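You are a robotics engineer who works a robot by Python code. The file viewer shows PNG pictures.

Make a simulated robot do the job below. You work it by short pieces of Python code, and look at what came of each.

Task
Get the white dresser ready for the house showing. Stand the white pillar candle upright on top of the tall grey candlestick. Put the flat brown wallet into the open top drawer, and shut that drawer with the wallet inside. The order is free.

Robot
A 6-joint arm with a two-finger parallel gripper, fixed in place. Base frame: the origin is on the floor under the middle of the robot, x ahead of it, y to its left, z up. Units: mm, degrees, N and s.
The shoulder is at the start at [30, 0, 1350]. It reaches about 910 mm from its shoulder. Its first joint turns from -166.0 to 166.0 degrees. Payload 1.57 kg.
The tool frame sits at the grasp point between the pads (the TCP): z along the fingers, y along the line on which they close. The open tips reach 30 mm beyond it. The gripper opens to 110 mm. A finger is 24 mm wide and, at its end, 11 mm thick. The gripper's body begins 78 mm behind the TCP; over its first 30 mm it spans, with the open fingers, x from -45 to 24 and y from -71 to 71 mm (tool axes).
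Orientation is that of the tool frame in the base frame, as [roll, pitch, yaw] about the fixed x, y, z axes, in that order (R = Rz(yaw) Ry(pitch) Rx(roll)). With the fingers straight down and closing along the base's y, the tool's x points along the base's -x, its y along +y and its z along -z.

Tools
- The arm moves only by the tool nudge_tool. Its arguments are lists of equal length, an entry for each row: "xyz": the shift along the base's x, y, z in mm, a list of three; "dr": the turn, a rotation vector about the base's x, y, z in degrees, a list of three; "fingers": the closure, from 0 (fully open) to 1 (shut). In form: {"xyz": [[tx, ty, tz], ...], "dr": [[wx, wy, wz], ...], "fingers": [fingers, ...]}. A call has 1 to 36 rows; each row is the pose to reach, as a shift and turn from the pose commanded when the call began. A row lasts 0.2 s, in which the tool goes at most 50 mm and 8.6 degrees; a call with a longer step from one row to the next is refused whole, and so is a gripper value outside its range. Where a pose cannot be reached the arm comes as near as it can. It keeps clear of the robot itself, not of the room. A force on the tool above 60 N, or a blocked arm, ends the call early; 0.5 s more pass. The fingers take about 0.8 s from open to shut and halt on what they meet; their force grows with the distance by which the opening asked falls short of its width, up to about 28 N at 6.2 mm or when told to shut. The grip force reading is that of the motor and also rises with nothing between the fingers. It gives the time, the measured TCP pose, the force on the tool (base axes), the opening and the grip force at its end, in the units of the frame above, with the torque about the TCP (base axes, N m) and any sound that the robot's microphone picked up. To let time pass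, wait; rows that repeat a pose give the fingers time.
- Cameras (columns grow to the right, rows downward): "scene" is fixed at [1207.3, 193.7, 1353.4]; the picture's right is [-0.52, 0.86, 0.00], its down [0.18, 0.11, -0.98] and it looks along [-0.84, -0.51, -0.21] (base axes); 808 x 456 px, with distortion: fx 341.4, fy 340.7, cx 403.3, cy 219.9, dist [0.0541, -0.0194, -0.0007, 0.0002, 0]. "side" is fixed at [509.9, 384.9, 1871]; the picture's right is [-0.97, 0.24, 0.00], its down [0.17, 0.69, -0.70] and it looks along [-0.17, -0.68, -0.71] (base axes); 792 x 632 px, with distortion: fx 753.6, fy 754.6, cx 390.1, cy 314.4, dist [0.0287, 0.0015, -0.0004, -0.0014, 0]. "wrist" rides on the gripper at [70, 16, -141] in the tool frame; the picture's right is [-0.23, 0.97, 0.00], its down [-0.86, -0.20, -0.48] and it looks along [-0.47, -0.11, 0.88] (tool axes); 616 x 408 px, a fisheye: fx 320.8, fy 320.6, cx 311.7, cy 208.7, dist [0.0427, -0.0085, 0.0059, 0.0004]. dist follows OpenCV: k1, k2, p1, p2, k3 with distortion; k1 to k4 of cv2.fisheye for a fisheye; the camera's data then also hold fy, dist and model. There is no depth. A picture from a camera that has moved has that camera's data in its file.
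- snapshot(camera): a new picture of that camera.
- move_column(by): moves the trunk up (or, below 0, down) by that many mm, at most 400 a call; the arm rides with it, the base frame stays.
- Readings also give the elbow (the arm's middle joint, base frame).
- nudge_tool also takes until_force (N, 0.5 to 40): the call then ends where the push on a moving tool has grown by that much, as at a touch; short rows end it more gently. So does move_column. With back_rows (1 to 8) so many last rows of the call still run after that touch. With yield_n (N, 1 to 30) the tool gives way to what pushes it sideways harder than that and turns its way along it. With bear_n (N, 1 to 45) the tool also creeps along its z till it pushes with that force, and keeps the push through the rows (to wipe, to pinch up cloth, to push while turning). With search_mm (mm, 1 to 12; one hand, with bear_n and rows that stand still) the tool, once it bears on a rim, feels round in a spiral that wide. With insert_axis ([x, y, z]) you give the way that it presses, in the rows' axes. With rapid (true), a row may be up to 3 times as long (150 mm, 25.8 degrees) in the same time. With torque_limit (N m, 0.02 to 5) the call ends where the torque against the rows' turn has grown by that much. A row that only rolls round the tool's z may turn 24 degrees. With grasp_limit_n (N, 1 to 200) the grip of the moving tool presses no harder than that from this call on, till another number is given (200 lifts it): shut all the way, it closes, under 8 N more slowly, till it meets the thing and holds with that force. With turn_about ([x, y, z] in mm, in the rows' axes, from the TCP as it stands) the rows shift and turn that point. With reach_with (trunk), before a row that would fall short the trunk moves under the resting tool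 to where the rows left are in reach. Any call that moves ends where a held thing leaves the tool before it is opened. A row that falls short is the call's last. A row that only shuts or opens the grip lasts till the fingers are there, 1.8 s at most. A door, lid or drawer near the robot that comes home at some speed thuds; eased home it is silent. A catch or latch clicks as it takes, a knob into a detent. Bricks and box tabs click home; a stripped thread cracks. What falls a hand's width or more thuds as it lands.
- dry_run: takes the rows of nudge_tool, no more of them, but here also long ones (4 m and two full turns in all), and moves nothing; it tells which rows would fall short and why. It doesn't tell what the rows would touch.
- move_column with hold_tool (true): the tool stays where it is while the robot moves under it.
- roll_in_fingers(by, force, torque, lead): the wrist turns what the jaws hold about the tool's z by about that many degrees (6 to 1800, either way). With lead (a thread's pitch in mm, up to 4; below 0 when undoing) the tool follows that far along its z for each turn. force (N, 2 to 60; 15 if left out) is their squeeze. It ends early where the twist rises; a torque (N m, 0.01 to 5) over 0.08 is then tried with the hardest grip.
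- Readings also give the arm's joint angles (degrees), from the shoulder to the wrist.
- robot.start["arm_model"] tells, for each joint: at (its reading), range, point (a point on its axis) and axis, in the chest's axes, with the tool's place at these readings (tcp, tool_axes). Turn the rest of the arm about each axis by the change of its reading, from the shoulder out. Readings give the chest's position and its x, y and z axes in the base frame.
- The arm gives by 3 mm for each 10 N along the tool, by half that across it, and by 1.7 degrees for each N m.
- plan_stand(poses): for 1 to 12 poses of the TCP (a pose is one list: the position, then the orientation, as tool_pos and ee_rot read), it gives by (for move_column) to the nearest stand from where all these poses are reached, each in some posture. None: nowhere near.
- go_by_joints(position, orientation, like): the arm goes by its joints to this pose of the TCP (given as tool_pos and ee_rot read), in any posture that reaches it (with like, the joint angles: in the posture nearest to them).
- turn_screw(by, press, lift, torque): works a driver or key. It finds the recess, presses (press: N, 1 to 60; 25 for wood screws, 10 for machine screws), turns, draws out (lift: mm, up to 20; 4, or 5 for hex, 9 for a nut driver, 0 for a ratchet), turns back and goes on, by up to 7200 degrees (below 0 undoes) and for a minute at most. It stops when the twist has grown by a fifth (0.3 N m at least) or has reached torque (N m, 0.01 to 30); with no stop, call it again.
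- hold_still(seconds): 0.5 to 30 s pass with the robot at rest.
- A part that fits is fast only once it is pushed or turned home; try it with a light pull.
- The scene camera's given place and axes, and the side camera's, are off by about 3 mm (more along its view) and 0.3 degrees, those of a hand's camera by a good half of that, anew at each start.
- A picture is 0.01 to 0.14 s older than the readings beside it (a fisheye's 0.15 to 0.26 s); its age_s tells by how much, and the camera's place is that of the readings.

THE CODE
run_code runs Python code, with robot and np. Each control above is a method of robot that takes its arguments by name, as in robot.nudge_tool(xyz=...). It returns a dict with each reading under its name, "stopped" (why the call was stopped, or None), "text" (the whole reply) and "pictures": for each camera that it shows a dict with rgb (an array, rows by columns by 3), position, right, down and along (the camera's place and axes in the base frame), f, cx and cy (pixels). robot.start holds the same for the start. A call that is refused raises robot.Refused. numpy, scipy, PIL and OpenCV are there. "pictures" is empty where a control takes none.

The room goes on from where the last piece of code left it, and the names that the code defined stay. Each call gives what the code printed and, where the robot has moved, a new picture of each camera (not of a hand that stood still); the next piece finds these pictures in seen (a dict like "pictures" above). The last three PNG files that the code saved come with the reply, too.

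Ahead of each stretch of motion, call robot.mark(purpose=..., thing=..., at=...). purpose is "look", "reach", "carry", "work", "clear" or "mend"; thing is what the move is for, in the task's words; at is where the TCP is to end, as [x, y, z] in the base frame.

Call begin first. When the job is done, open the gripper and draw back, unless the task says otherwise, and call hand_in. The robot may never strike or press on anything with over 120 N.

Request:
begin()

```text
The code runs in /workdir/runs/start0.
time: 0.0
tool_pos: [449.8, -139.2, 1578.2]
ee_rot: [180.0, 0.1, 179.9]
force: [1.0, -0.7, 0.4]
wrist_torque: [0.04, 0.02, -0.02]
width: 109.9
finger_force: 0.0
joint angles: [18.4, 24.0, 0.0, 39.8, -67.9, 157.1, -86.2]
elbow: [193.1, -55.1, 1647.2]
trunk travel left (down, up): [-343.0, 247.0]
chest position: [0.2, -0.2, 1349.4]
chest axes: [[1.0, -0.0004, 0.0], [0.0004, 1.0, 0.0], [0.0, 0.0, 1.0]]
at 0 s; pictures: scene, wrist, side
```

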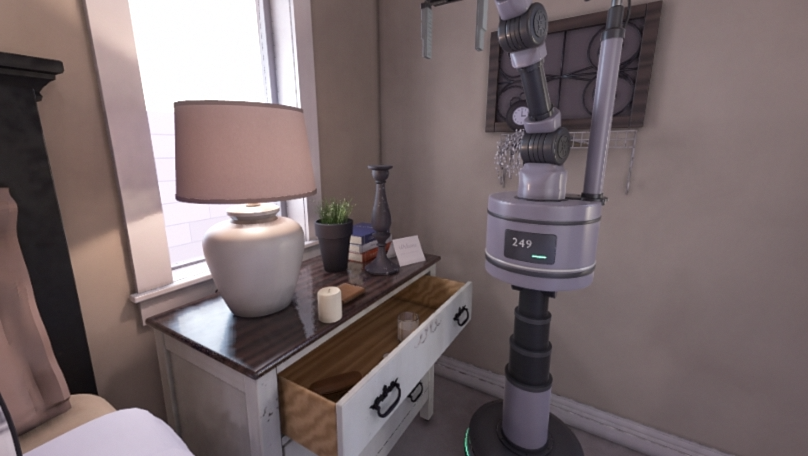

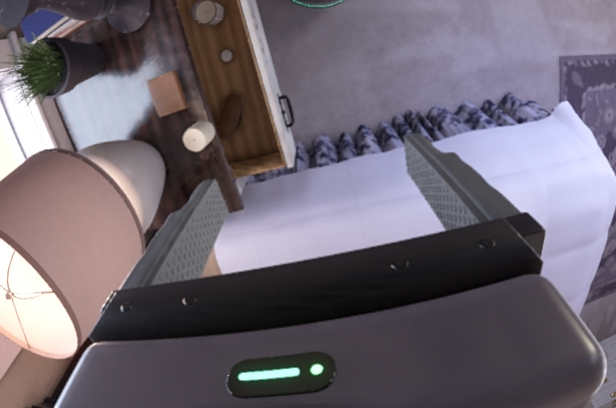

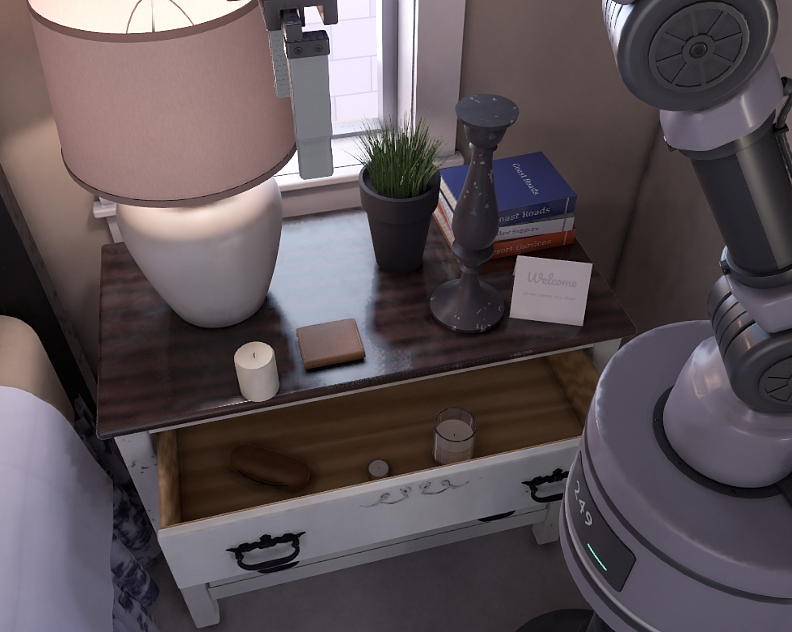

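```python
import numpy as np, cv2
from PIL import Image
S=robot.start
print(S.keys())
for k,v in S.items():
    if k!='pictures': print(k,v)
for c,p in S['pictures'].items():
    print(c,{k:v for k,v in p.items() if k!='rgb'})
    Image.fromarray(p['rgb']).save(f'start_{c}.png')
def crop(p,box,scale,name):
    im=Image.fromarray(p['rgb'] if isinstance(p,dict) else p).crop(box)
    im=im.resize((int(im.width*scale),int(im.height*scale)),Image.BICUBIC)
    im.save(name)
P0=S['pictures']
crop(P0['scene'],(240,140,500,456),4,'a.png')
crop(P0['side'],(200,280,520,520),4,'b.png')
crop(P0['wrist'],(0,0,320,230),4,'c.png')
```

```text
dict_keys(['stopped', 'text', 'time', 'tool_pos', 'ee_rot', 'force', 'wrist_torque', 'width', 'finger_force', 'joint angles', 'elbow', 'trunk travel left (down, up)', 'chest position', 'chest axes', 'pictures', 'arm_model'])
stopped None
text time: 0.0
tool_pos: [449.8, -139.2, 1578.2]
ee_rot: [180.0, 0.1, 179.9]
force: [1.0, -0.7, 0.4]
wrist_torque: [0.04, 0.02, -0.02]
width: 109.9
finger_force: 0.0
joint angles: [18.4, 24.0, 0.0, 39.8, -67.9, 157.1, -86.2]
elbow: [193.1, -55.1, 1647.2]
trunk travel left (down, up): [-343.0, 247.0]
chest position: [0.2, -0.2, 1349.4]
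chest axes: [[1.0, -0.0004, 0.0], [0.0004, 1.0, 0.0], [0.0, 0.0, 1.0]]
time 0.0
tool_pos [449.8, -139.2, 1578.2]
ee_rot [180.0, 0.1, 179.9]
force [1.0, -0.7, 0.4]
wrist_torque [0.04, 0.02, -0.02]
width 109.9
finger_force 0.0
joint angles [18.4, 24.0, 0.0, 39.8, -67.9, 157.1, -86.2]
elbow [193.1, -55.1, 1647.2]
trunk travel left (down, up) [-343.0, 247.0]
chest position [0.2, -0.2, 1349.4]
chest axes [[1.0, -0.0004, 0.0], [0.0004, 1.0, 0.0], [0.0, 0.0, 1.0]]
arm_model {'at': [18.37, 24.03, 0.0, 39.8, -67.88, 157.06, -86.22], 'range': [[-164.0, 164.0], [-84.0, 118.0], [0.0, 0.0], [2.0, 147.0], [-164.0, 164.0], [-164.0, 164.0], [-172.0, 172.0]], 'point': [[30.0, 0.0, -161.9], [30.0, 0.0, 0.0], [69.8, -13.2, 94.0], [194.3, -54.6, 298.6], [265.3, -78.2, 376.1], [448.8, -139.1, 471.1], [448.9, -139.1, 401.1]], 'axis': [[0.0, 0.0, -1.0], [0.3151, 0.949, 0.0], [0.0, 0.0, 0.0], [0.3151, 0.949, 0.0], [0.8517, -0.2828, 0.4411], [0.8646, 0.0565, -0.4993], [0.001, 0.0004, -1.0]], 'slides': [False, False, False, False, False, False, False], 'tcp': [449.1, -139.0, 228.1], 'tool_axes': [[-1.0, 0.0009, -0.001], [0.0009, 1.0, 0.0004], [0.001, 0.0004, -1.0]]}
scene {'position': array([1207.3,  193.7, 1353.4]), 'right': array([-0.5174,  0.8558,  0.    ]), 'down': array([ 0.1825,  0.1103, -0.977 ]), 'along': array([-0.8361, -0.5055, -0.2132]), 'f': 341.4, 'cx': 403.3, 'cy': 219.9, 'fy': 340.7, 'dist': array([ 0.0541, -0.0194, -0.0007,  0.0002,  0.    ]), 'model': 'radial', 'age_s': 0.108}
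wrist {'position': array([ 379.3, -122. , 1719.5]), 'right': array([2.282e-01, 9.736e-01, 8.000e-04]), 'down': array([ 0.8545, -0.2007,  0.4792]), 'along': array([ 0.4666, -0.1086, -0.8778]), 'f': 320.8, 'cx': 311.7, 'cy': 208.7, 'fy': 320.6, 'dist': array([ 0.0427, -0.0085,  0.0059,  0.0004]), 'model': 'fisheye', 'age_s': 0.232}
side {'position': array([ 509.9,  384.9, 1871. ]), 'right': array([-0.9699,  0.2434,  0.    ]), 'down': array([ 0.1728,  0.6888, -0.7041]), 'along': array([-0.1713, -0.6829, -0.7101]), 'f': 753.6, 'cx': 390.1, 'cy': 314.4, 'fy': 754.6, 'dist': array([ 0.0287,  0.0015, -0.0004, -0.0014,  0.    ]), 'model': 'radial', 'age_s': 0.095}
at 0 s; pictures: a.png, b.png, c.png
```

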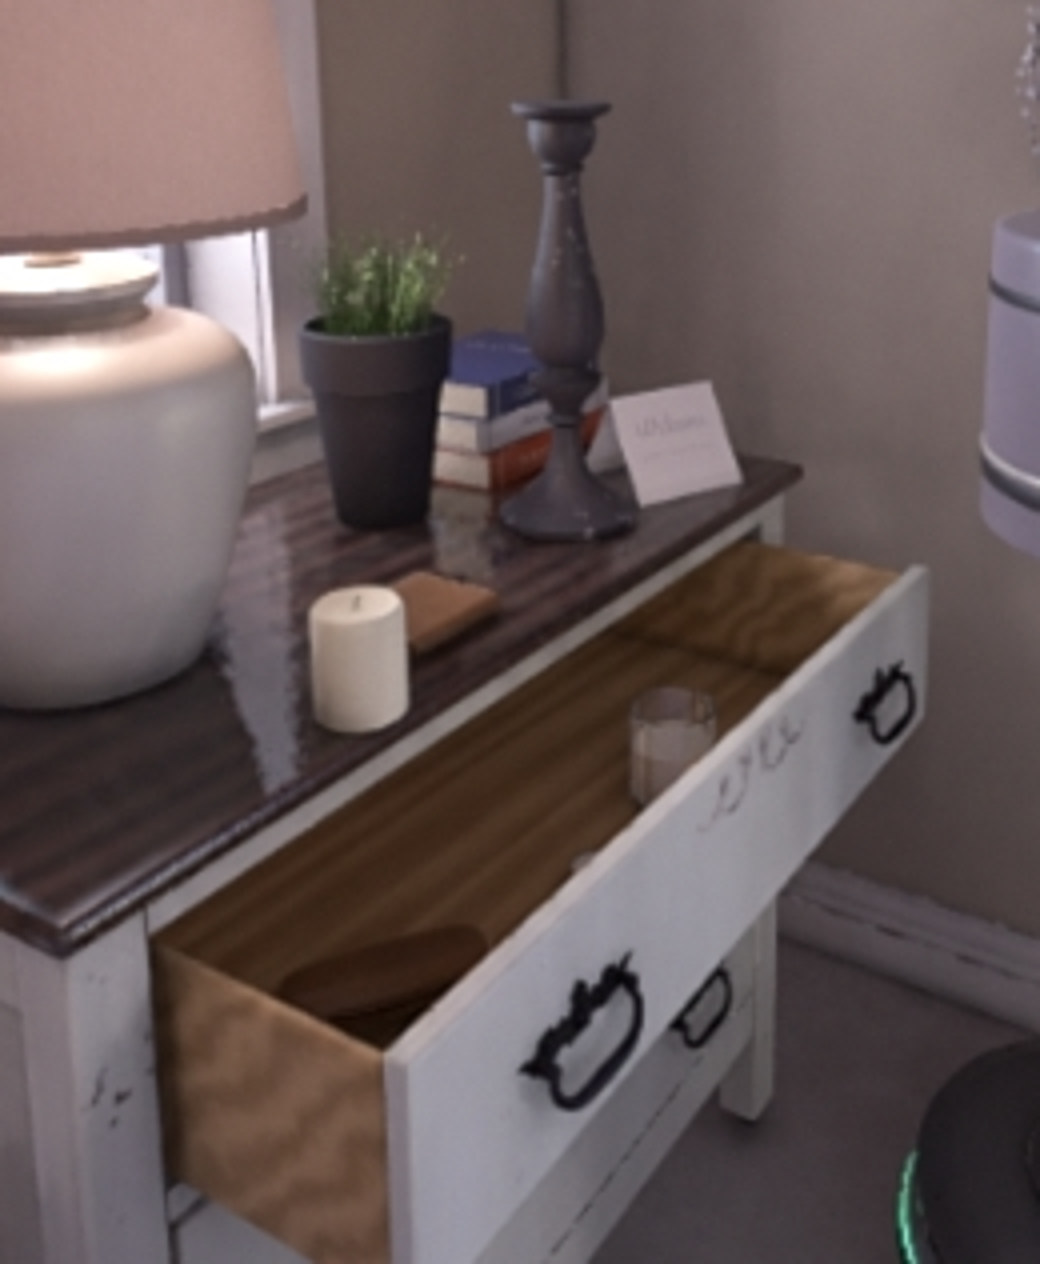

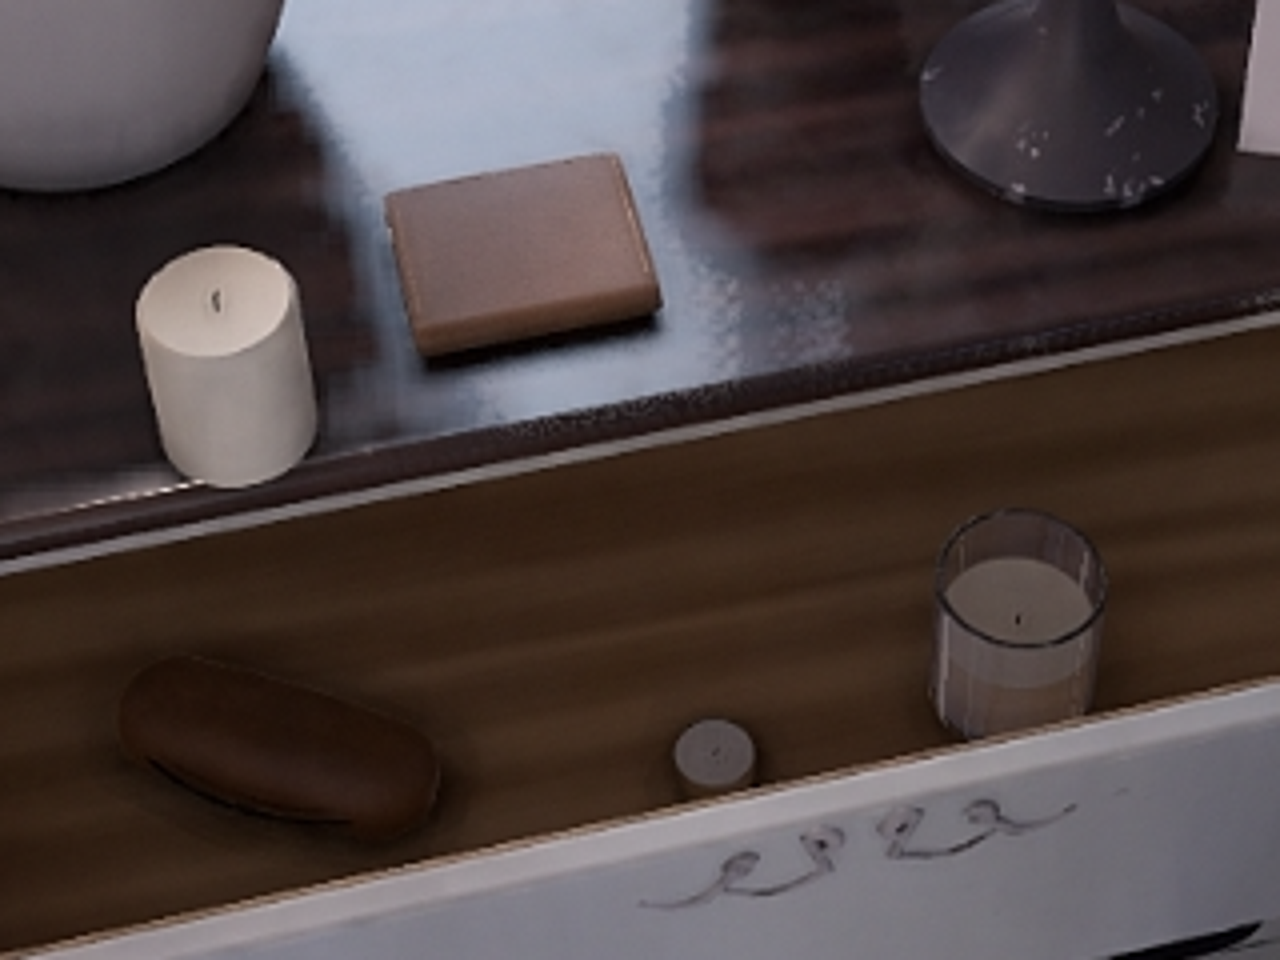

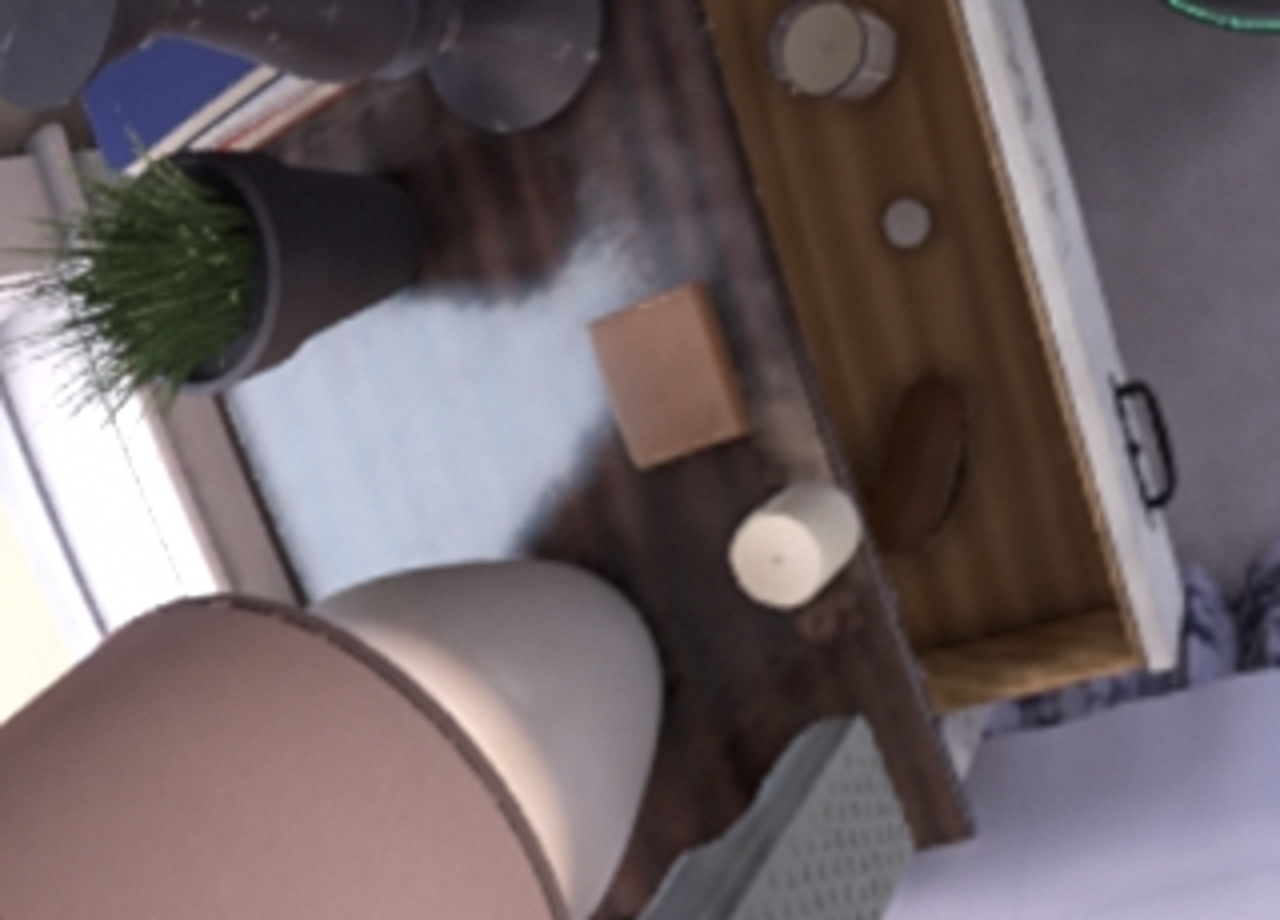

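```python
from scipy.spatial.transform import Rotation as Rot
from scipy.optimize import least_squares
def Kof(p): return np.array([[p['f'],0,p['cx']],[0,p['fy'],p['cy']],[0,0,1.]])
def Rof(p):
    R=np.array([p['right'],p['down'],p['along']],float)
    u,s,vt=np.linalg.svd(R); return u@vt
def ray(p,uv):
    pts=np.array(uv,float).reshape(-1,1,2)
    if p['model']=='fisheye': n=cv2.fisheye.undistortPoints(pts,Kof(p),np.array(p['dist'],float))
    else: n=cv2.undistortPoints(pts,Kof(p),np.array(p['dist'],float))
    d=np.append(n.ravel(),1)@Rof(p); return np.array(p['position'],float),d/np.linalg.norm(d)
def proj(p,X):
    X=np.array(X,float).reshape(-1,3); c=(X-p['position'])@Rof(p).T
    if p['model']=='fisheye':
        r=np.hypot(c[:,0],c[:,1]); th=np.arctan2(r,c[:,2]); k=p['dist']
        td=th*(1+k[0]*th**2+k[1]*th**4+k[2]*th**6+k[3]*th**8)
        return np.c_[p['f']*td*c[:,0]/r+p['cx'],p['fy']*td*c[:,1]/r+p['cy']]
    o,_=cv2.projectPoints(c.reshape(-1,1,3),np.zeros(3),np.zeros(3),Kof(p),np.array(p['dist'],float))
    return o.reshape(-1,2)
def tri(obs):
    A=np.zeros((3,3));b=np.zeros(3)
    for p,uv in obs:
        o,d=ray(p,uv);M=np.eye(3)-np.outer(d,d);A+=M;b+=M@o
    X=np.linalg.solve(A,b)
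    r=least_squares(lambda X:np.concatenate([proj(p,X)[0]-uv for p,uv in obs]),X)
    return r.x.round(1),r.fun.round(1)
def onz(p,uv,z):
    o,d=ray(p,uv);return (o+d*(z-o[2])/d[2]).round(1)
def un(box,s,x,y): return np.array([box[0]+(x+.5)/s-.5,box[1]+(y+.5)/s-.5])
sc,sd,wr=P0['scene'],P0['side'],P0['wrist']
A=lambda x,y:(sc,un((240,140),4,x,y)); B=lambda x,y:(sd,un((200,280),4,x,y)); C=lambda x,y:(wr,un((0,0),4,x,y))
D=lambda x,y:(sd,np.array([x,y],float))
print('candle wick base',tri([A(356,609),B(216,308),C(779,559)]))
print('wallet back -x',tri([A(422,570),B(617,153),C(591,324)]))
print('wallet front -x top',tri([A(497,594),B(657,283),C(700,284)]))
print('wallet back +x',tri([B(385,193),C(641,470)]))
print('stick top',tri([A(561,106),D(487,110)]))
print('top corner +x front',tri([A(65,940),D(98,433),C(970,835)]))
print('top corner -x front',tri([A(802,467),D(636,331)]))
print('drawer front top +x',tri([A(405,1060),D(160,541),C(1170,668)]))
print('tealight',tri([B(715,752),C(906,222)]))
print('jar wick',tri([B(1018,622),C(829,48)]))
crop(sd,(420,70,620,350),5,'a.png')
crop(sd,(60,380,660,632),2.5,'b.png')
crop(sc,(140,80,420,340),4,'c.png')
```

```text
candle wick base (array([ 526.3, -471.1,  937.8]), array([-0. , -0.2,  0.4,  0.4, -0.3,  0.8]))
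wallet back -x (array([ 337. , -574.5,  879.1]), array([-0.1, -0.5,  0.5,  0.7, -0.5,  0.9]))
wallet front -x top (array([ 337.5, -490.2,  878.2]), array([-0. , -1.3,  0.3,  1.7, -1.6,  0.9]))
wallet back +x (array([ 445.2, -570. ,  886.2]), array([ 0.3,  0.1, -0. ,  0.5]))
stick top (array([ 118.6, -571.5, 1277.1]), array([-0.4, -0.4,  0.1,  0.2]))
top corner +x front (array([ 793.3, -443.6,  851.7]), array([-0.9, -0.9,  0.8,  1.3, -0.5,  1.1]))
top corner -x front (array([-168.5, -440.6,  852.9]), array([-0.2, -0.2,  0. ,  0.1]))
drawer front top +x (array([ 714.8, -262.5,  791.6]), array([ 0.9,  0.6, -0.2, -0.6, -0.1,  0.2]))
tealight (array([ 336. , -394.2,  655.5]), array([0.6, 0. , 0. , 1. ]))
jar wick (array([ 185.4, -404.6,  694.4]), array([ 0.6, -0.1,  0.1,  1. ]))
at 0 s; pictures: a.png, b.png, c.png
```

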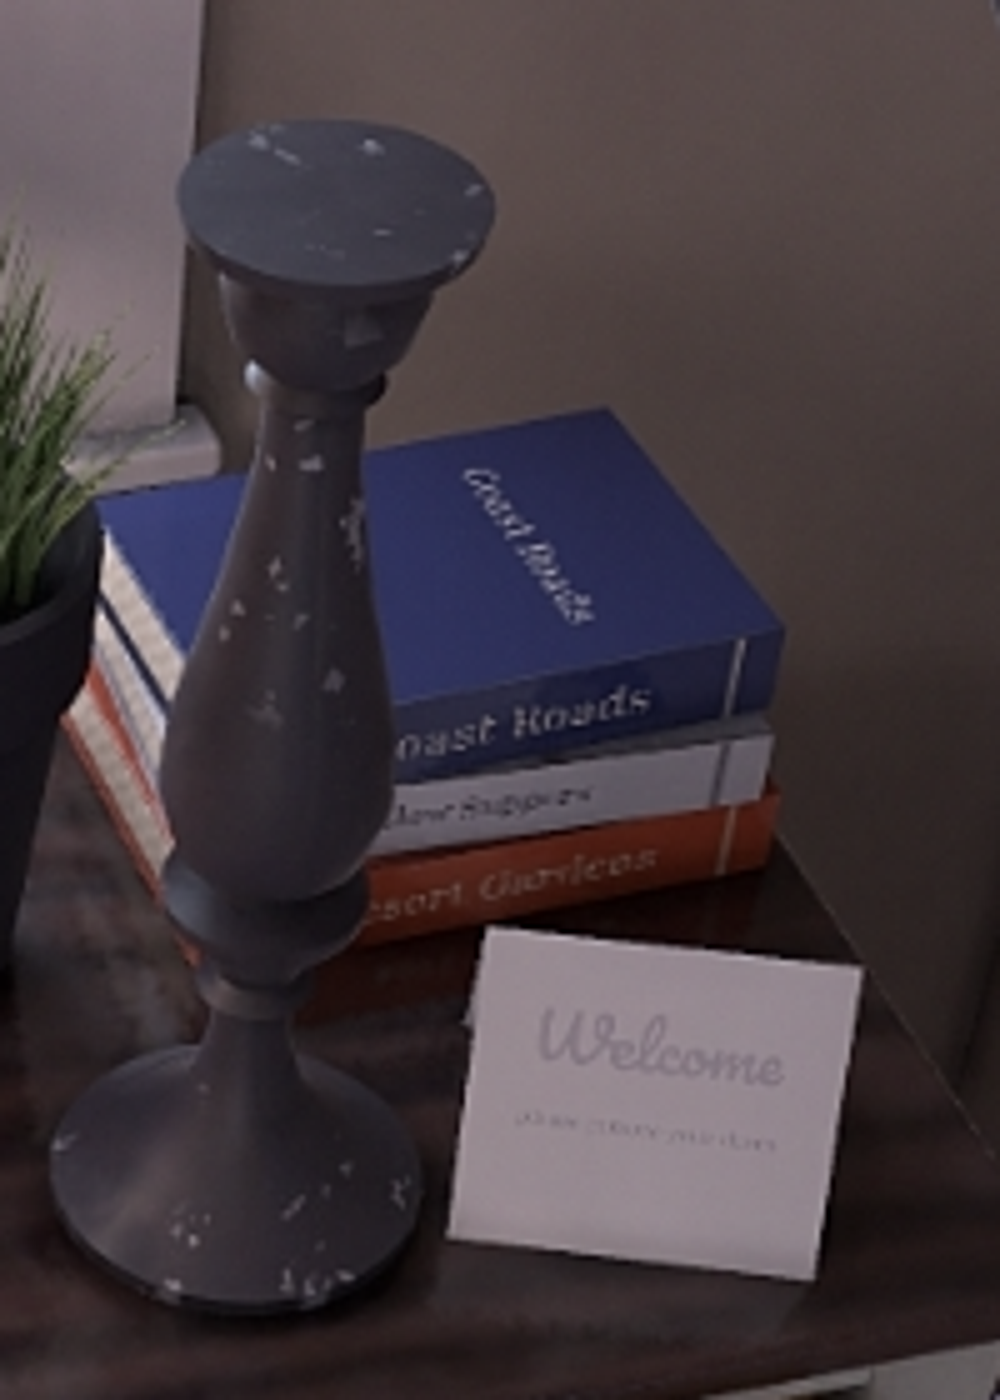

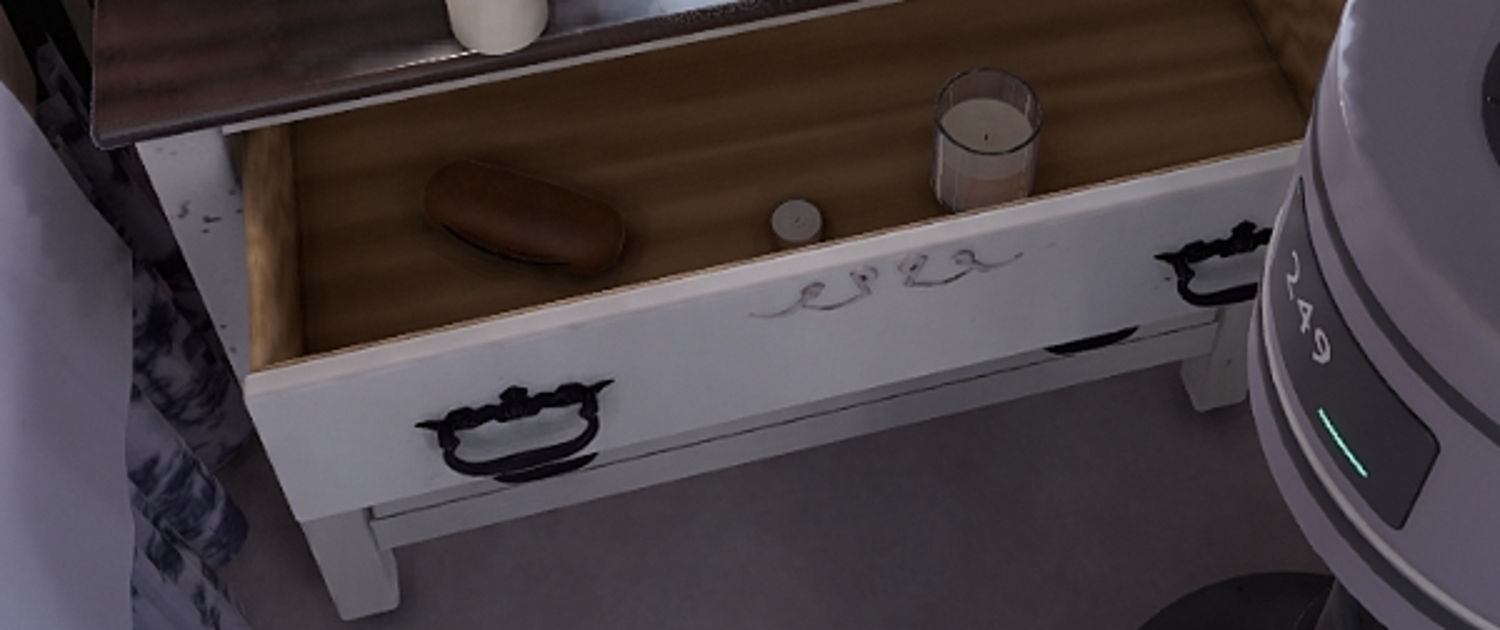

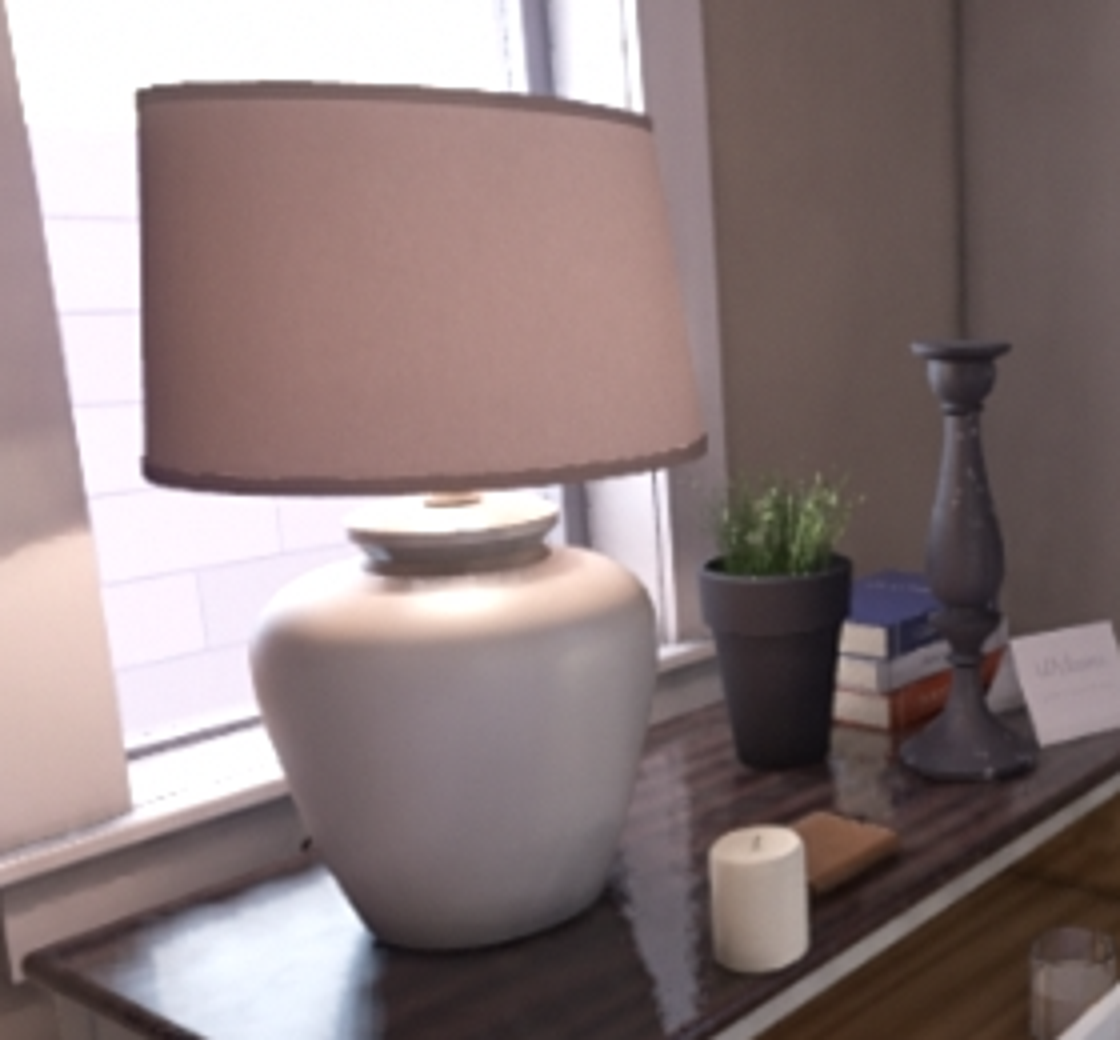

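```python
def circ(c,r,n=720):
    t=np.linspace(0,2*np.pi,n,endpoint=False);return np.c_[c[0]+r*np.cos(t),c[1]+r*np.sin(t),np.full(n,c[2])]
def cdist(p,pts3,uv):
    q=proj(p,pts3); a=q;b=np.roll(q,-1,0);d=b-a
    t=np.clip(((uv-a)*d).sum(1)/(d*d).sum(1),0,1);e=uv-(a+t[:,None]*d);n=np.linalg.norm(e,axis=1);i=n.argmin()
    return n[i]*np.sign(d[i,0]*e[i,1]-d[i,1]*e[i,0])
def fitc(obs,x0):
    r=least_squares(lambda x:[cdist(p,circ(x[:3],x[3]),uv) for p,uv in obs],x0,x_scale=10,diff_step=1e-4)
    return r.x.round(1),r.fun.round(1)
E=lambda x,y:(sc,un((140,80),4,x,y)); F=lambda x,y:(sd,un((420,70),5,x,y)); G=lambda x,y:(sd,un((60,380),2.5,x,y))
print('shade bottom',fitc([E(145,472),E(220,491),E(400,494),E(570,482),E(690,459),E(708,444),D(62,152),D(80,182),D(120,202),D(170,208),D(230,196),D(275,175),D(296,145),C(215,594),C(330,620),C(450,710),C(530,820),C(570,915)],[600,-680,1230,200]))
print('shade top',fitc([E(138,92),E(300,82),E(500,92),E(652,120),D(40,15),D(80,34),D(130,37),D(190,26),D(240,6)],[600,-680,1480,180]))
print('stick top',fitc([F(177,192),F(230,136),F(330,119),F(440,143),F(495,205),F(440,265),F(340,283),F(230,255),E(912,347),E(1011,347),E(960,340),C(30,108),C(85,85),C(113,20)],[118,-571,1277,48]))
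print('candle top',fitc([B(136,308),B(160,265),B(222,245),B(275,260),B(298,295),B(275,335),B(215,357),B(160,343),C(729,560),C(745,522),C(775,511),C(808,527),C(823,562),C(785,609),C(748,596),E(710,848),E(758,826),E(804,843),E(760,862)],[526,-471,938,33]))
print('candle bottom',fitc([B(165,455),B(195,480),B(238,487),B(290,468),B(316,425),E(715,955),E(735,968),E(762,972),E(795,963),E(808,945),C(812,482),C(845,495),C(862,525)],[526,-471,860,33]))
print('stick base',fitc([F(50,1165),F(90,1250),F(160,1293),F(260,1302),F(370,1265),F(420,1180),F(380,1095),F(100,1080),E(902,750),E(1037,752),C(430,75),C(460,120),C(510,132),C(570,100),C(602,20)],[118,-571,870,68]))
print('drawer front top -x',[onz(*A(925,570),z) for z in (792,)], onz(*A(912,565),792))
print('front outer edge', [onz(*G(*q),792) for q in [(248,397),(700,298),(1295,162)]])
print('front inner edge', [onz(*G(*q),792) for q in [(246,377),(700,279),(1300,143)]])
print('wrist', [onz(*C(*q),792) for q in [(1145,668),(1170,668),(958,0),(985,0)]])
print('glasses case', tri([B(275,745),C(922,462)]))
for q in [(122,705),(440,780),(175,658),(400,840)]: print(onz(*B(*q),660))
print('floor edge', tri([G(305,345),C(915,655)]), tri([G(292,125),C(915,655)]))
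print('front bottom', tri([G(301,521),(sc,np.array([348.,456]))]))
```

```text
shade bottom (array([ 571.2, -711.7, 1214.1,  183.8]), array([ 0.9,  0.2,  0.3,  0.3, -0. , -0.2,  1.2, -2.8, -1.1,  0.7, -0.5,
        0.9, -2.4,  0.3,  1.2,  1.4,  1.1,  0.9]))
shade top (array([ 572.7, -691.5, 1466.9,  162.6]), array([-5. ,  5.2,  5.8, -2.5, -4.7,  2.9,  3.5,  0.2, -1.8]))
stick top (array([ 119.3, -570.6, 1278.8,   47.5]), array([ 0.4,  0.2,  0.2,  0.3, -0. , -0.7, -0.2, -0.4,  0.8,  1.2, -0. ,
       -1.2,  0.7,  0.7]))
candle top (array([ 525.3, -471.3,  942.5,   32.3]), array([ 0.8,  0.7, -0.3, -0.8,  0. , -0.6, -1.1, -0.9, -0.1,  0.3,  1.1,
        0.9,  0.4, -0.1, -0.4,  0.1, -0.5,  0.8,  0.6]))
candle bottom (array([ 526.3, -470.6,  860.4,   33. ]), array([ 0.3, -0.8, -1. , -0.9, -0.5, -0. ,  0. ,  0.8,  1.1,  0.4,  0.8,
        0.9,  1. ]))
stick base (array([ 122.1, -566. ,  874.9,   69.8]), array([ 0.1,  0.6,  0.9, -0.3, -0.8, -0.3,  0.6, -0.1, -0.4,  1.1,  0.3,
        0.1, -0.8, -0.7,  0. ]))
drawer front top -x [array([ -91.7, -260.9,  792. ])] [ -97.4 -277.3  792. ]
front outer edge [array([ 715.9, -265.8,  792. ]), array([ 431. , -264.7,  792. ]), array([  13.1, -269.1,  792. ])]
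front inner edge [array([ 716.7, -280. ,  792. ]), array([ 428.2, -278.5,  792. ]), array([   3.2, -282.9,  792. ])]
wrist [array([ 709.7, -280.7,  792. ]), array([ 714.2, -261.9,  792. ]), array([ 197.6, -280.9,  792. ]), array([ 203.3, -263. ,  792. ])]
glasses case (array([ 535.4, -439. ,  668.9]), array([ 1.2,  0.3, -0.1,  2.2]))
[ 605.1 -486.3  660. ]
[ 465.7 -408.2  660. ]
[ 577.8 -507.1  660. ]
[ 488.8 -381.2  660. ]
floor edge (array([ 768.1, -618. ,  284.5]), array([-3.6, -1.3,  0.8, -8. ])) (array([ 674.2, -462.6,  794.6]), array([ 3.2,  1.3, -0.8,  6.4]))
front bottom (array([ 710.4, -247.8,  661.5]), array([-0.5, -1.5,  1.8,  1.2]))
at 0 s; pictures: none, as the robot has not moved
```

```python
am=S['arm_model']; idx=[0,1,3,4,5,6]
q0=np.array(am['at'])[idx]; PT=np.array(am['point'])[idx]; AX=np.array(am['axis'])[idx]; AX/=np.linalg.norm(AX,axis=1)[:,None]
RG=np.array(am['range'])[idx]; TCP0=np.array(am['tcp']); TA0=Rot.from_matrix(np.array(am['tool_axes']).T).as_matrix()
def fk(q,cz):
    R=np.eye(3);t=np.zeros(3);pts=[]
    for i in range(6):
        pts.append(R@PT[i]+t+[0,0,cz])
        Ri=Rot.from_rotvec(AX[i]*np.radians(q[i]-q0[i])).as_matrix()
        t=t+R@(PT[i]-Ri@PT[i]);R=R@Ri
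    return R@TCP0+t+[0,0,cz],R@TA0,np.array(pts)
def ik(p,R,qi,cz):
    def f(q):
        a,b,_=fk(q,cz);return np.r_[a-p,Rot.from_matrix(b@R.T).as_rotvec()*300]
    r=least_squares(f,np.clip(qi,RG[:,0]+1e-3,RG[:,1]-1e-3),bounds=(RG[:,0],RG[:,1]))
    return r.x,np.linalg.norm(r.fun)
RD=np.diag([-1.,1,-1])
def ori(az,tilt,spin=0):
    return Rot.from_euler('z',az,degrees=True).as_matrix()@Rot.from_euler('y',-tilt,degrees=True).as_matrix()@RD@Rot.from_euler('z',spin,degrees=True).as_matrix()
def rpy(R): return Rot.from_matrix(R).as_euler('xyz',degrees=True)
def sim(keys,q,cz,n=12):
    for (n0,p0,a0),(n1,p1,a1) in zip(keys[:-1],keys[1:]):
        worst=0;mx=0
        for s in np.linspace(0,1,n+1)[1:]:
            p=np.array(p0)*(1-s)+np.array(p1)*s;a=np.array(a0)*(1-s)+np.array(a1)*s
            qn,e=ik(p,ori(*a),q,cz);mx=max(mx,abs(qn-q).max());q=qn;worst=max(worst,e)
        pts=fk(q,cz)[2]
        print(n1,q.round(0),'err',round(worst,1),'maxstep',round(mx,1),'elbow',pts[2].round(0),'wrist',pts[4].round(0))
    return q
for dz in (-220,):
    cz=1349.4+dz
    keys=[('s',[450,-139,1578+dz],[0,0]),('pre',[474,-422,1010],[-43,35]),('candle',[526,-471,908],[-43,35]),('up',[490,-450,980],[-45,35]),('mid',[260,-450,1300],[-65,35]),('over',[119,-571,1360],[-81,35]),('set',[119,-571,1326],[-81,35]),('back',[135,-470,1390],[-81,35]),
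      ('mid',[350,-420,1100],[-30,10]),('prew',[388,-520,950],[0,0]),('w',[388,-532,893],[0,0]),('up',[380,-510,940],[0,0]),('overdr',[35,-375,900],[-90,0]),('in',[35,-375,672],[-90,0]),('out',[35,-375,880],[-90,0]),('mid',[280,-235,860],[-90,30]),('prepush',[310,-225,760],[-90,40]),('shut',[310,-440,760],[-90,40])]
    sim(keys,q0.copy(),cz)
```

```text
pre [ 44.  33. 100.  -2.  14.  -6.] err 0.0 maxstep 24.4 elbow [ 186. -150. 1398.] wrist [ 372. -327. 1209.]
candle [44. 53. 82. -1. 11. -6.] err 0.0 maxstep 1.9 elbow [ 244. -204. 1307.] wrist [ 424. -376. 1107.]
up [44. 40. 93. -6. 14. -1.] err 0.0 maxstep 1.1 elbow [ 208. -173. 1369.] wrist [ 391. -351. 1179.]
mid [ 62.   2.  90. -19.  63. -13.] err 0.0 maxstep 5.5 elbow [  53.  -43. 1471.] wrist [ 201. -324. 1499.]
over [ 81.  18.  58. -23.  82. -24.] err 0.0 maxstep 4.0 elbow [  52. -139. 1445.] wrist [  97. -433. 1559.]
set [ 81.  16.  67. -20.  73. -21.] err 0.0 maxstep 0.9 elbow [  50. -127. 1450.] wrist [  97. -433. 1525.]
back [ 76.   2.  73. -27.  83. -19.] err 0.0 maxstep 1.3 elbow [  41.  -45. 1471.] wrist [ 113. -332. 1589.]
mid [ 55.  26.  86. -14.  70. -46.] err 0.0 maxstep 3.6 elbow [ 135. -148. 1423.] wrist [ 313. -399. 1339.]
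prew [ 55.  62.  47. -24.  85. -80.] err 0.0 maxstep 5.1 elbow [ 211. -263. 1260.] wrist [ 388. -520. 1193.]
w [ 56.  69.  43. -23.  81. -79.] err 0.0 maxstep 0.7 elbow [ 216. -277. 1219.] wrist [ 388. -532. 1136.]
up [ 56.  59.  54. -22.  79. -78.] err 0.0 maxstep 1.2 elbow [ 207. -258. 1275.] wrist [ 380. -510. 1183.]
overdr [ 89.  30. 124.  -8.  31.  -7.] err 0.0 maxstep 11.0 elbow [  33. -201. 1410.] wrist [  35. -375. 1143.]
in [ 89.  67. 112.  -0.   2.   0.] err 0.0 maxstep 3.4 elbow [  34. -330. 1231.] wrist [  35. -375.  915.]
out [ 89.  33. 124.  -7.  27.  -6.] err 0.0 maxstep 3.0 elbow [  33. -215. 1399.] wrist [  35. -375. 1123.]
mid [  24.   36.  143. -121.   34.  169.] err 0.0 maxstep 69.2 elbow [ 240.  -95. 1386.] wrist [ 280. -114. 1070.]
prepush [  13.   60.  127. -119.   48.  172.] err 23.2 maxstep 2.5 elbow [ 337.  -73. 1270.] wrist [335. -73. 951.]
shut [  45.   62.  110. -139.   41.  160.] err 20.4 maxstep 3.7 elbow [ 256. -229. 1255.] wrist [ 310. -284.  946.]
at 0 s; pictures: none, as the robot has not moved
```

```python
print('body rim',fitc([D(690,322),D(640,334),D(608,365),D(594,420),D(610,465),D(660,495),D(730,515),(sc,np.array([489.,198])),(sc,np.array([545.,206])),(sc,np.array([601.,205]))],[0,0,1150,175]))
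for q in [(485,262),(597,275),(487,215),(601,215)]:
    o,d=ray(sc,q); t=-(o[:2]@d[:2])/(d[:2]@d[:2]); X=o+t*d; print(q,X.round(0),np.hypot(*X[:2]).round(0))
print('handle',tri([A(600,1092),G(520,468),C(1170,445)]))
dz=-265; cz=1349.4+dz
keys=[('s',[450,-139,1578+dz],[0,0,0]),('pre',[480,-428,998],[-43,35,0]),('candle',[526,-471,908],[-43,35,0]),('up',[505,-455,970],[-45,35,0]),('mid',[260,-450,1290],[-65,35,0]),('over',[119,-571,1350],[-81,35,0]),('set',[119,-571,1326],[-81,35,0]),('back',[130,-495,1400],[-81,35,0]),
      ('mid',[330,-400,1150],[-30,10,0]),('prew',[388,-520,950],[0,0,0]),('w',[388,-532,893],[0,0,0]),('up',[380,-510,940],[0,0,0]),('overdr',[35,-375,900],[-90,0,0]),('in',[35,-375,672],[-90,0,0]),('out',[35,-375,860],[-90,0,0])]
q=sim(keys,q0.copy(),cz)
for sp in (-45,45):
  for az in (-90,-75):
    print(sp,az);sim([keys[-1],('mid',[300,-235,850],[az,20,sp*.7]),('prepush',[340,-225,770],[az,40,sp]),('shut',[340,-440,770],[az,40,sp])],q.copy(),cz)
print(robot.plan_stand(poses=[list(map(float,np.r_[k[1],rpy(ori(*k[2]))])) for k in keys[1:13]])['text'])
```

```text
body rim (array([  17.7,  -24.7, 1187.6,  145.2]), array([  1. ,  -1.6,  -5.1,   3.7,  10.2,  -2.5, -14. ,   1.4,   2.8,
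        19.2]))
(485, 262) [  50. -162.  941.] 169.0
(597, 275) [ -2. 183. 946.] 183.0
(487, 215) [  50. -163. 1115.] 171.0
(601, 215) [  -3.  173. 1140.] 173.0
handle (array([ 565.1, -236.8,  674. ]), array([-0.2, -1.1, -0.2,  1.5, -1.9,  0.1]))
pre [44. 31. 96. -4. 20. -7.] err 0.0 maxstep 23.0 elbow [ 180. -144. 1360.] wrist [ 378. -333. 1197.]
candle [44. 48. 82. -3. 17. -6.] err 0.0 maxstep 1.5 elbow [ 233. -194. 1286.] wrist [ 424. -376. 1107.]
up [43. 39. 88. -8. 21. -1.] err 0.0 maxstep 0.8 elbow [ 206. -167. 1330.] wrist [ 406. -356. 1169.]
mid [ 62.   3.  82. -21.  71. -16.] err 0.0 maxstep 5.7 elbow [  55.  -47. 1425.] wrist [ 201. -324. 1489.]
over [ 81.  22.  44. -28.  94. -28.] err 0.0 maxstep 5.3 elbow [  55. -161. 1389.] wrist [  97. -433. 1549.]
set [ 81.  19.  54. -25.  86. -25.] err 0.0 maxstep 0.9 elbow [  52. -145. 1397.] wrist [  97. -433. 1525.]
back [ 78.  12.  49. -33. 102. -29.] err 0.0 maxstep 1.6 elbow [  53. -105. 1413.] wrist [ 108. -357. 1599.]
mid [ 55.  18.  80. -21.  86. -51.] err 0.0 maxstep 5.7 elbow [ 111. -117. 1399.] wrist [ 293. -379. 1389.]
prew [ 55.  59.  43. -27.  92. -83.] err 0.0 maxstep 5.9 elbow [ 208. -259. 1227.] wrist [ 388. -520. 1193.]
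w [ 56.  66.  41. -25.  87. -81.] err 0.0 maxstep 0.6 elbow [ 213. -272. 1193.] wrist [ 388. -532. 1136.]
up [ 56.  56.  51. -25.  86. -80.] err 0.0 maxstep 1.1 elbow [ 203. -252. 1245.] wrist [ 380. -510. 1183.]
overdr [ 89.  23. 123. -10.  39.  -9.] err 0.0 maxstep 11.6 elbow [  32. -168. 1386.] wrist [  35. -375. 1143.]
in [ 89.  59. 116.  -1.   5.  -1.] err 0.0 maxstep 3.7 elbow [  34. -314. 1228.] wrist [  35. -375.  915.]
out [ 89.  29. 124.  -8.  32.  -7.] err 0.0 maxstep 2.8 elbow [  33. -197. 1368.] wrist [  35. -375. 1103.]
-45 -90
mid [ 29.  27. 137. -78.  21.  94.] err 0.0 maxstep 18.5 elbow [ 195.  -93. 1373.] wrist [ 300. -152. 1078.]
prepush [  13.   51.  131. -116.   47.  125.] err 0.0 maxstep 7.8 elbow [ 312.  -63. 1274.] wrist [340. -69. 956.]
shut [  42.   55.  110. -124.   36.  104.] err 0.0 maxstep 3.1 elbow [ 252. -204. 1252.] wrist [ 340. -284.  956.]
-45 -75
mid [ 32.  26. 141. -99.  16. 101.] err 0.0 maxstep 22.8 elbow [ 185.  -96. 1377.] wrist [ 278. -155. 1078.]
prepush [  15.   50.  138. -141.   52.  131.] err 0.0 maxstep 10.9 elbow [ 308.  -76. 1275.] wrist [300. -74. 956.]
shut [  47.   53.  115. -152.   35.  115.] err 0.0 maxstep 3.5 elbow [ 233. -218. 1260.] wrist [ 300. -289.  956.]
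45 -90
mid [ 29.  27. 137. -78.  21. 157.] err 0.0 maxstep 23.7 elbow [ 195.  -93. 1373.] wrist [ 300. -152. 1078.]
prepush [ 15.  48. 118. -81.  44. 172.] err 73.7 maxstep 9.8 elbow [ 299.  -70. 1289.] wrist [410. -99. 991.]
shut [  42.   55.  103. -102.   34.  172.] err 71.4 maxstep 2.7 elbow [ 254. -202. 1252.] wrist [ 366. -303.  971.]
45 -75
mid [ 32.  26. 141. -99.  16. 164.] err 0.0 maxstep 28.1 elbow [ 185.  -96. 1377.] wrist [ 278. -155. 1078.]
prepush [ 16.  44. 123. -92.  38. 172.] err 87.6 maxstep 8.0 elbow [ 285.  -74. 1305.] wrist [ 384. -103. 1003.]
shut [  45.   53.  106. -114.   25.  172.] err 85.5 maxstep 3.0 elbow [ 237. -209. 1264.] wrist [ 342. -315.  982.]
by: None
at 0 s; pictures: scene, wrist, side
```

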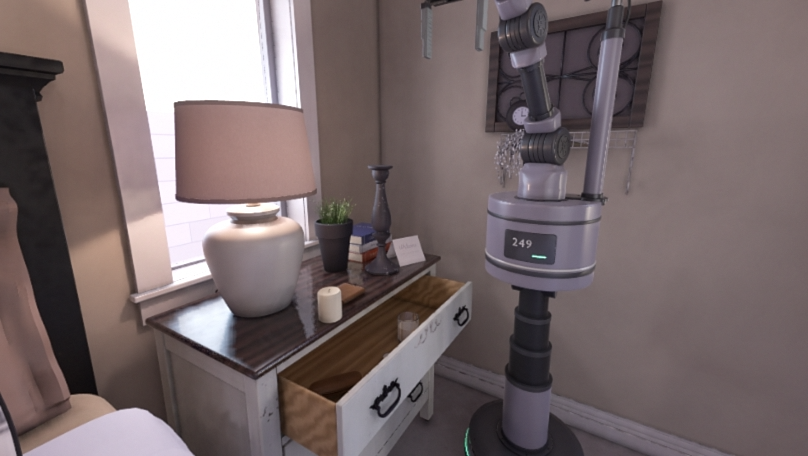

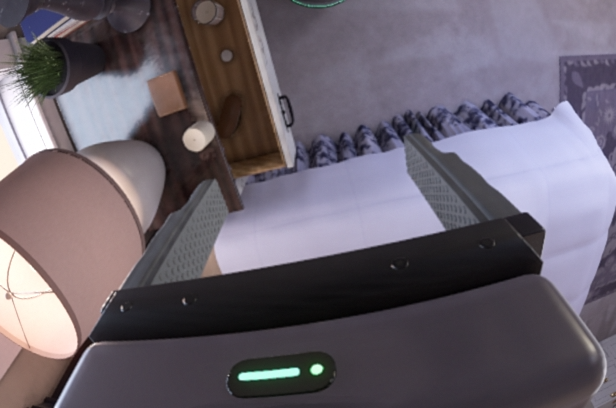

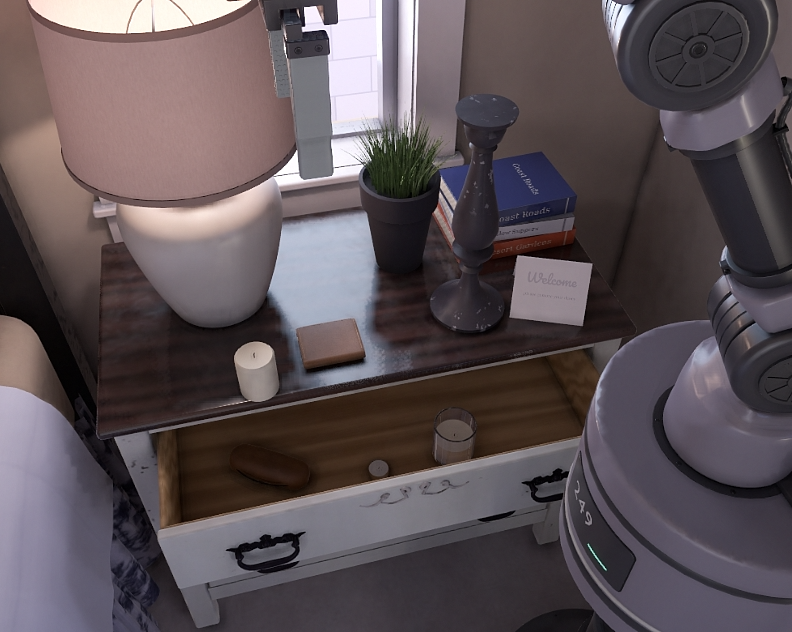

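```python
def pose(k): return list(map(float,np.r_[k[1],rpy(ori(*k[2]))]))
for k in keys[1:]+[('prepush',[340,-225,770],[-90,40,-45]),('shut',[340,-440,770],[-90,40,-45])]:
    print(k[0],np.round(pose(k)),robot.plan_stand(poses=[pose(k)])['text'])
```

```text
pre [ 480. -428.  998. -180.   35.  137.] by: 0.0
candle [ 526. -471.  908. -180.   35.  137.] by: -200.0
up [ 505. -455.  970.  180.   35.  135.] by: -100.0
mid [ 260. -450. 1290.  180.   35.  115.] by: 0.0
over [ 119. -571. 1350.  180.   35.   99.] by: 0.0
set [ 119. -571. 1326.  180.   35.   99.] by: 0.0
back [ 130. -495. 1400.  180.   35.   99.] by: 0.0
mid [ 330. -400. 1150. -180.   10.  150.] by: 0.0
prew [ 388. -520.  950.  180.    0.  180.] by: None
w [ 388. -532.  893.  180.    0.  180.] by: None
up [ 380. -510.  940.  180.    0.  180.] by: -100.0
overdr [  35. -375.  900. -180.    0.   90.] by: 0.0
in [  35. -375.  672. -180.    0.   90.] by: -100.0
out [  35. -375.  860. -180.    0.   90.] by: 0.0
prepush [ 340. -225.  770. -149.   27.  143.] by: 0.0
shut [ 340. -440.  770. -149.   27.  143.] by: -100.0
at 0 s; pictures: scene, wrist, side
```

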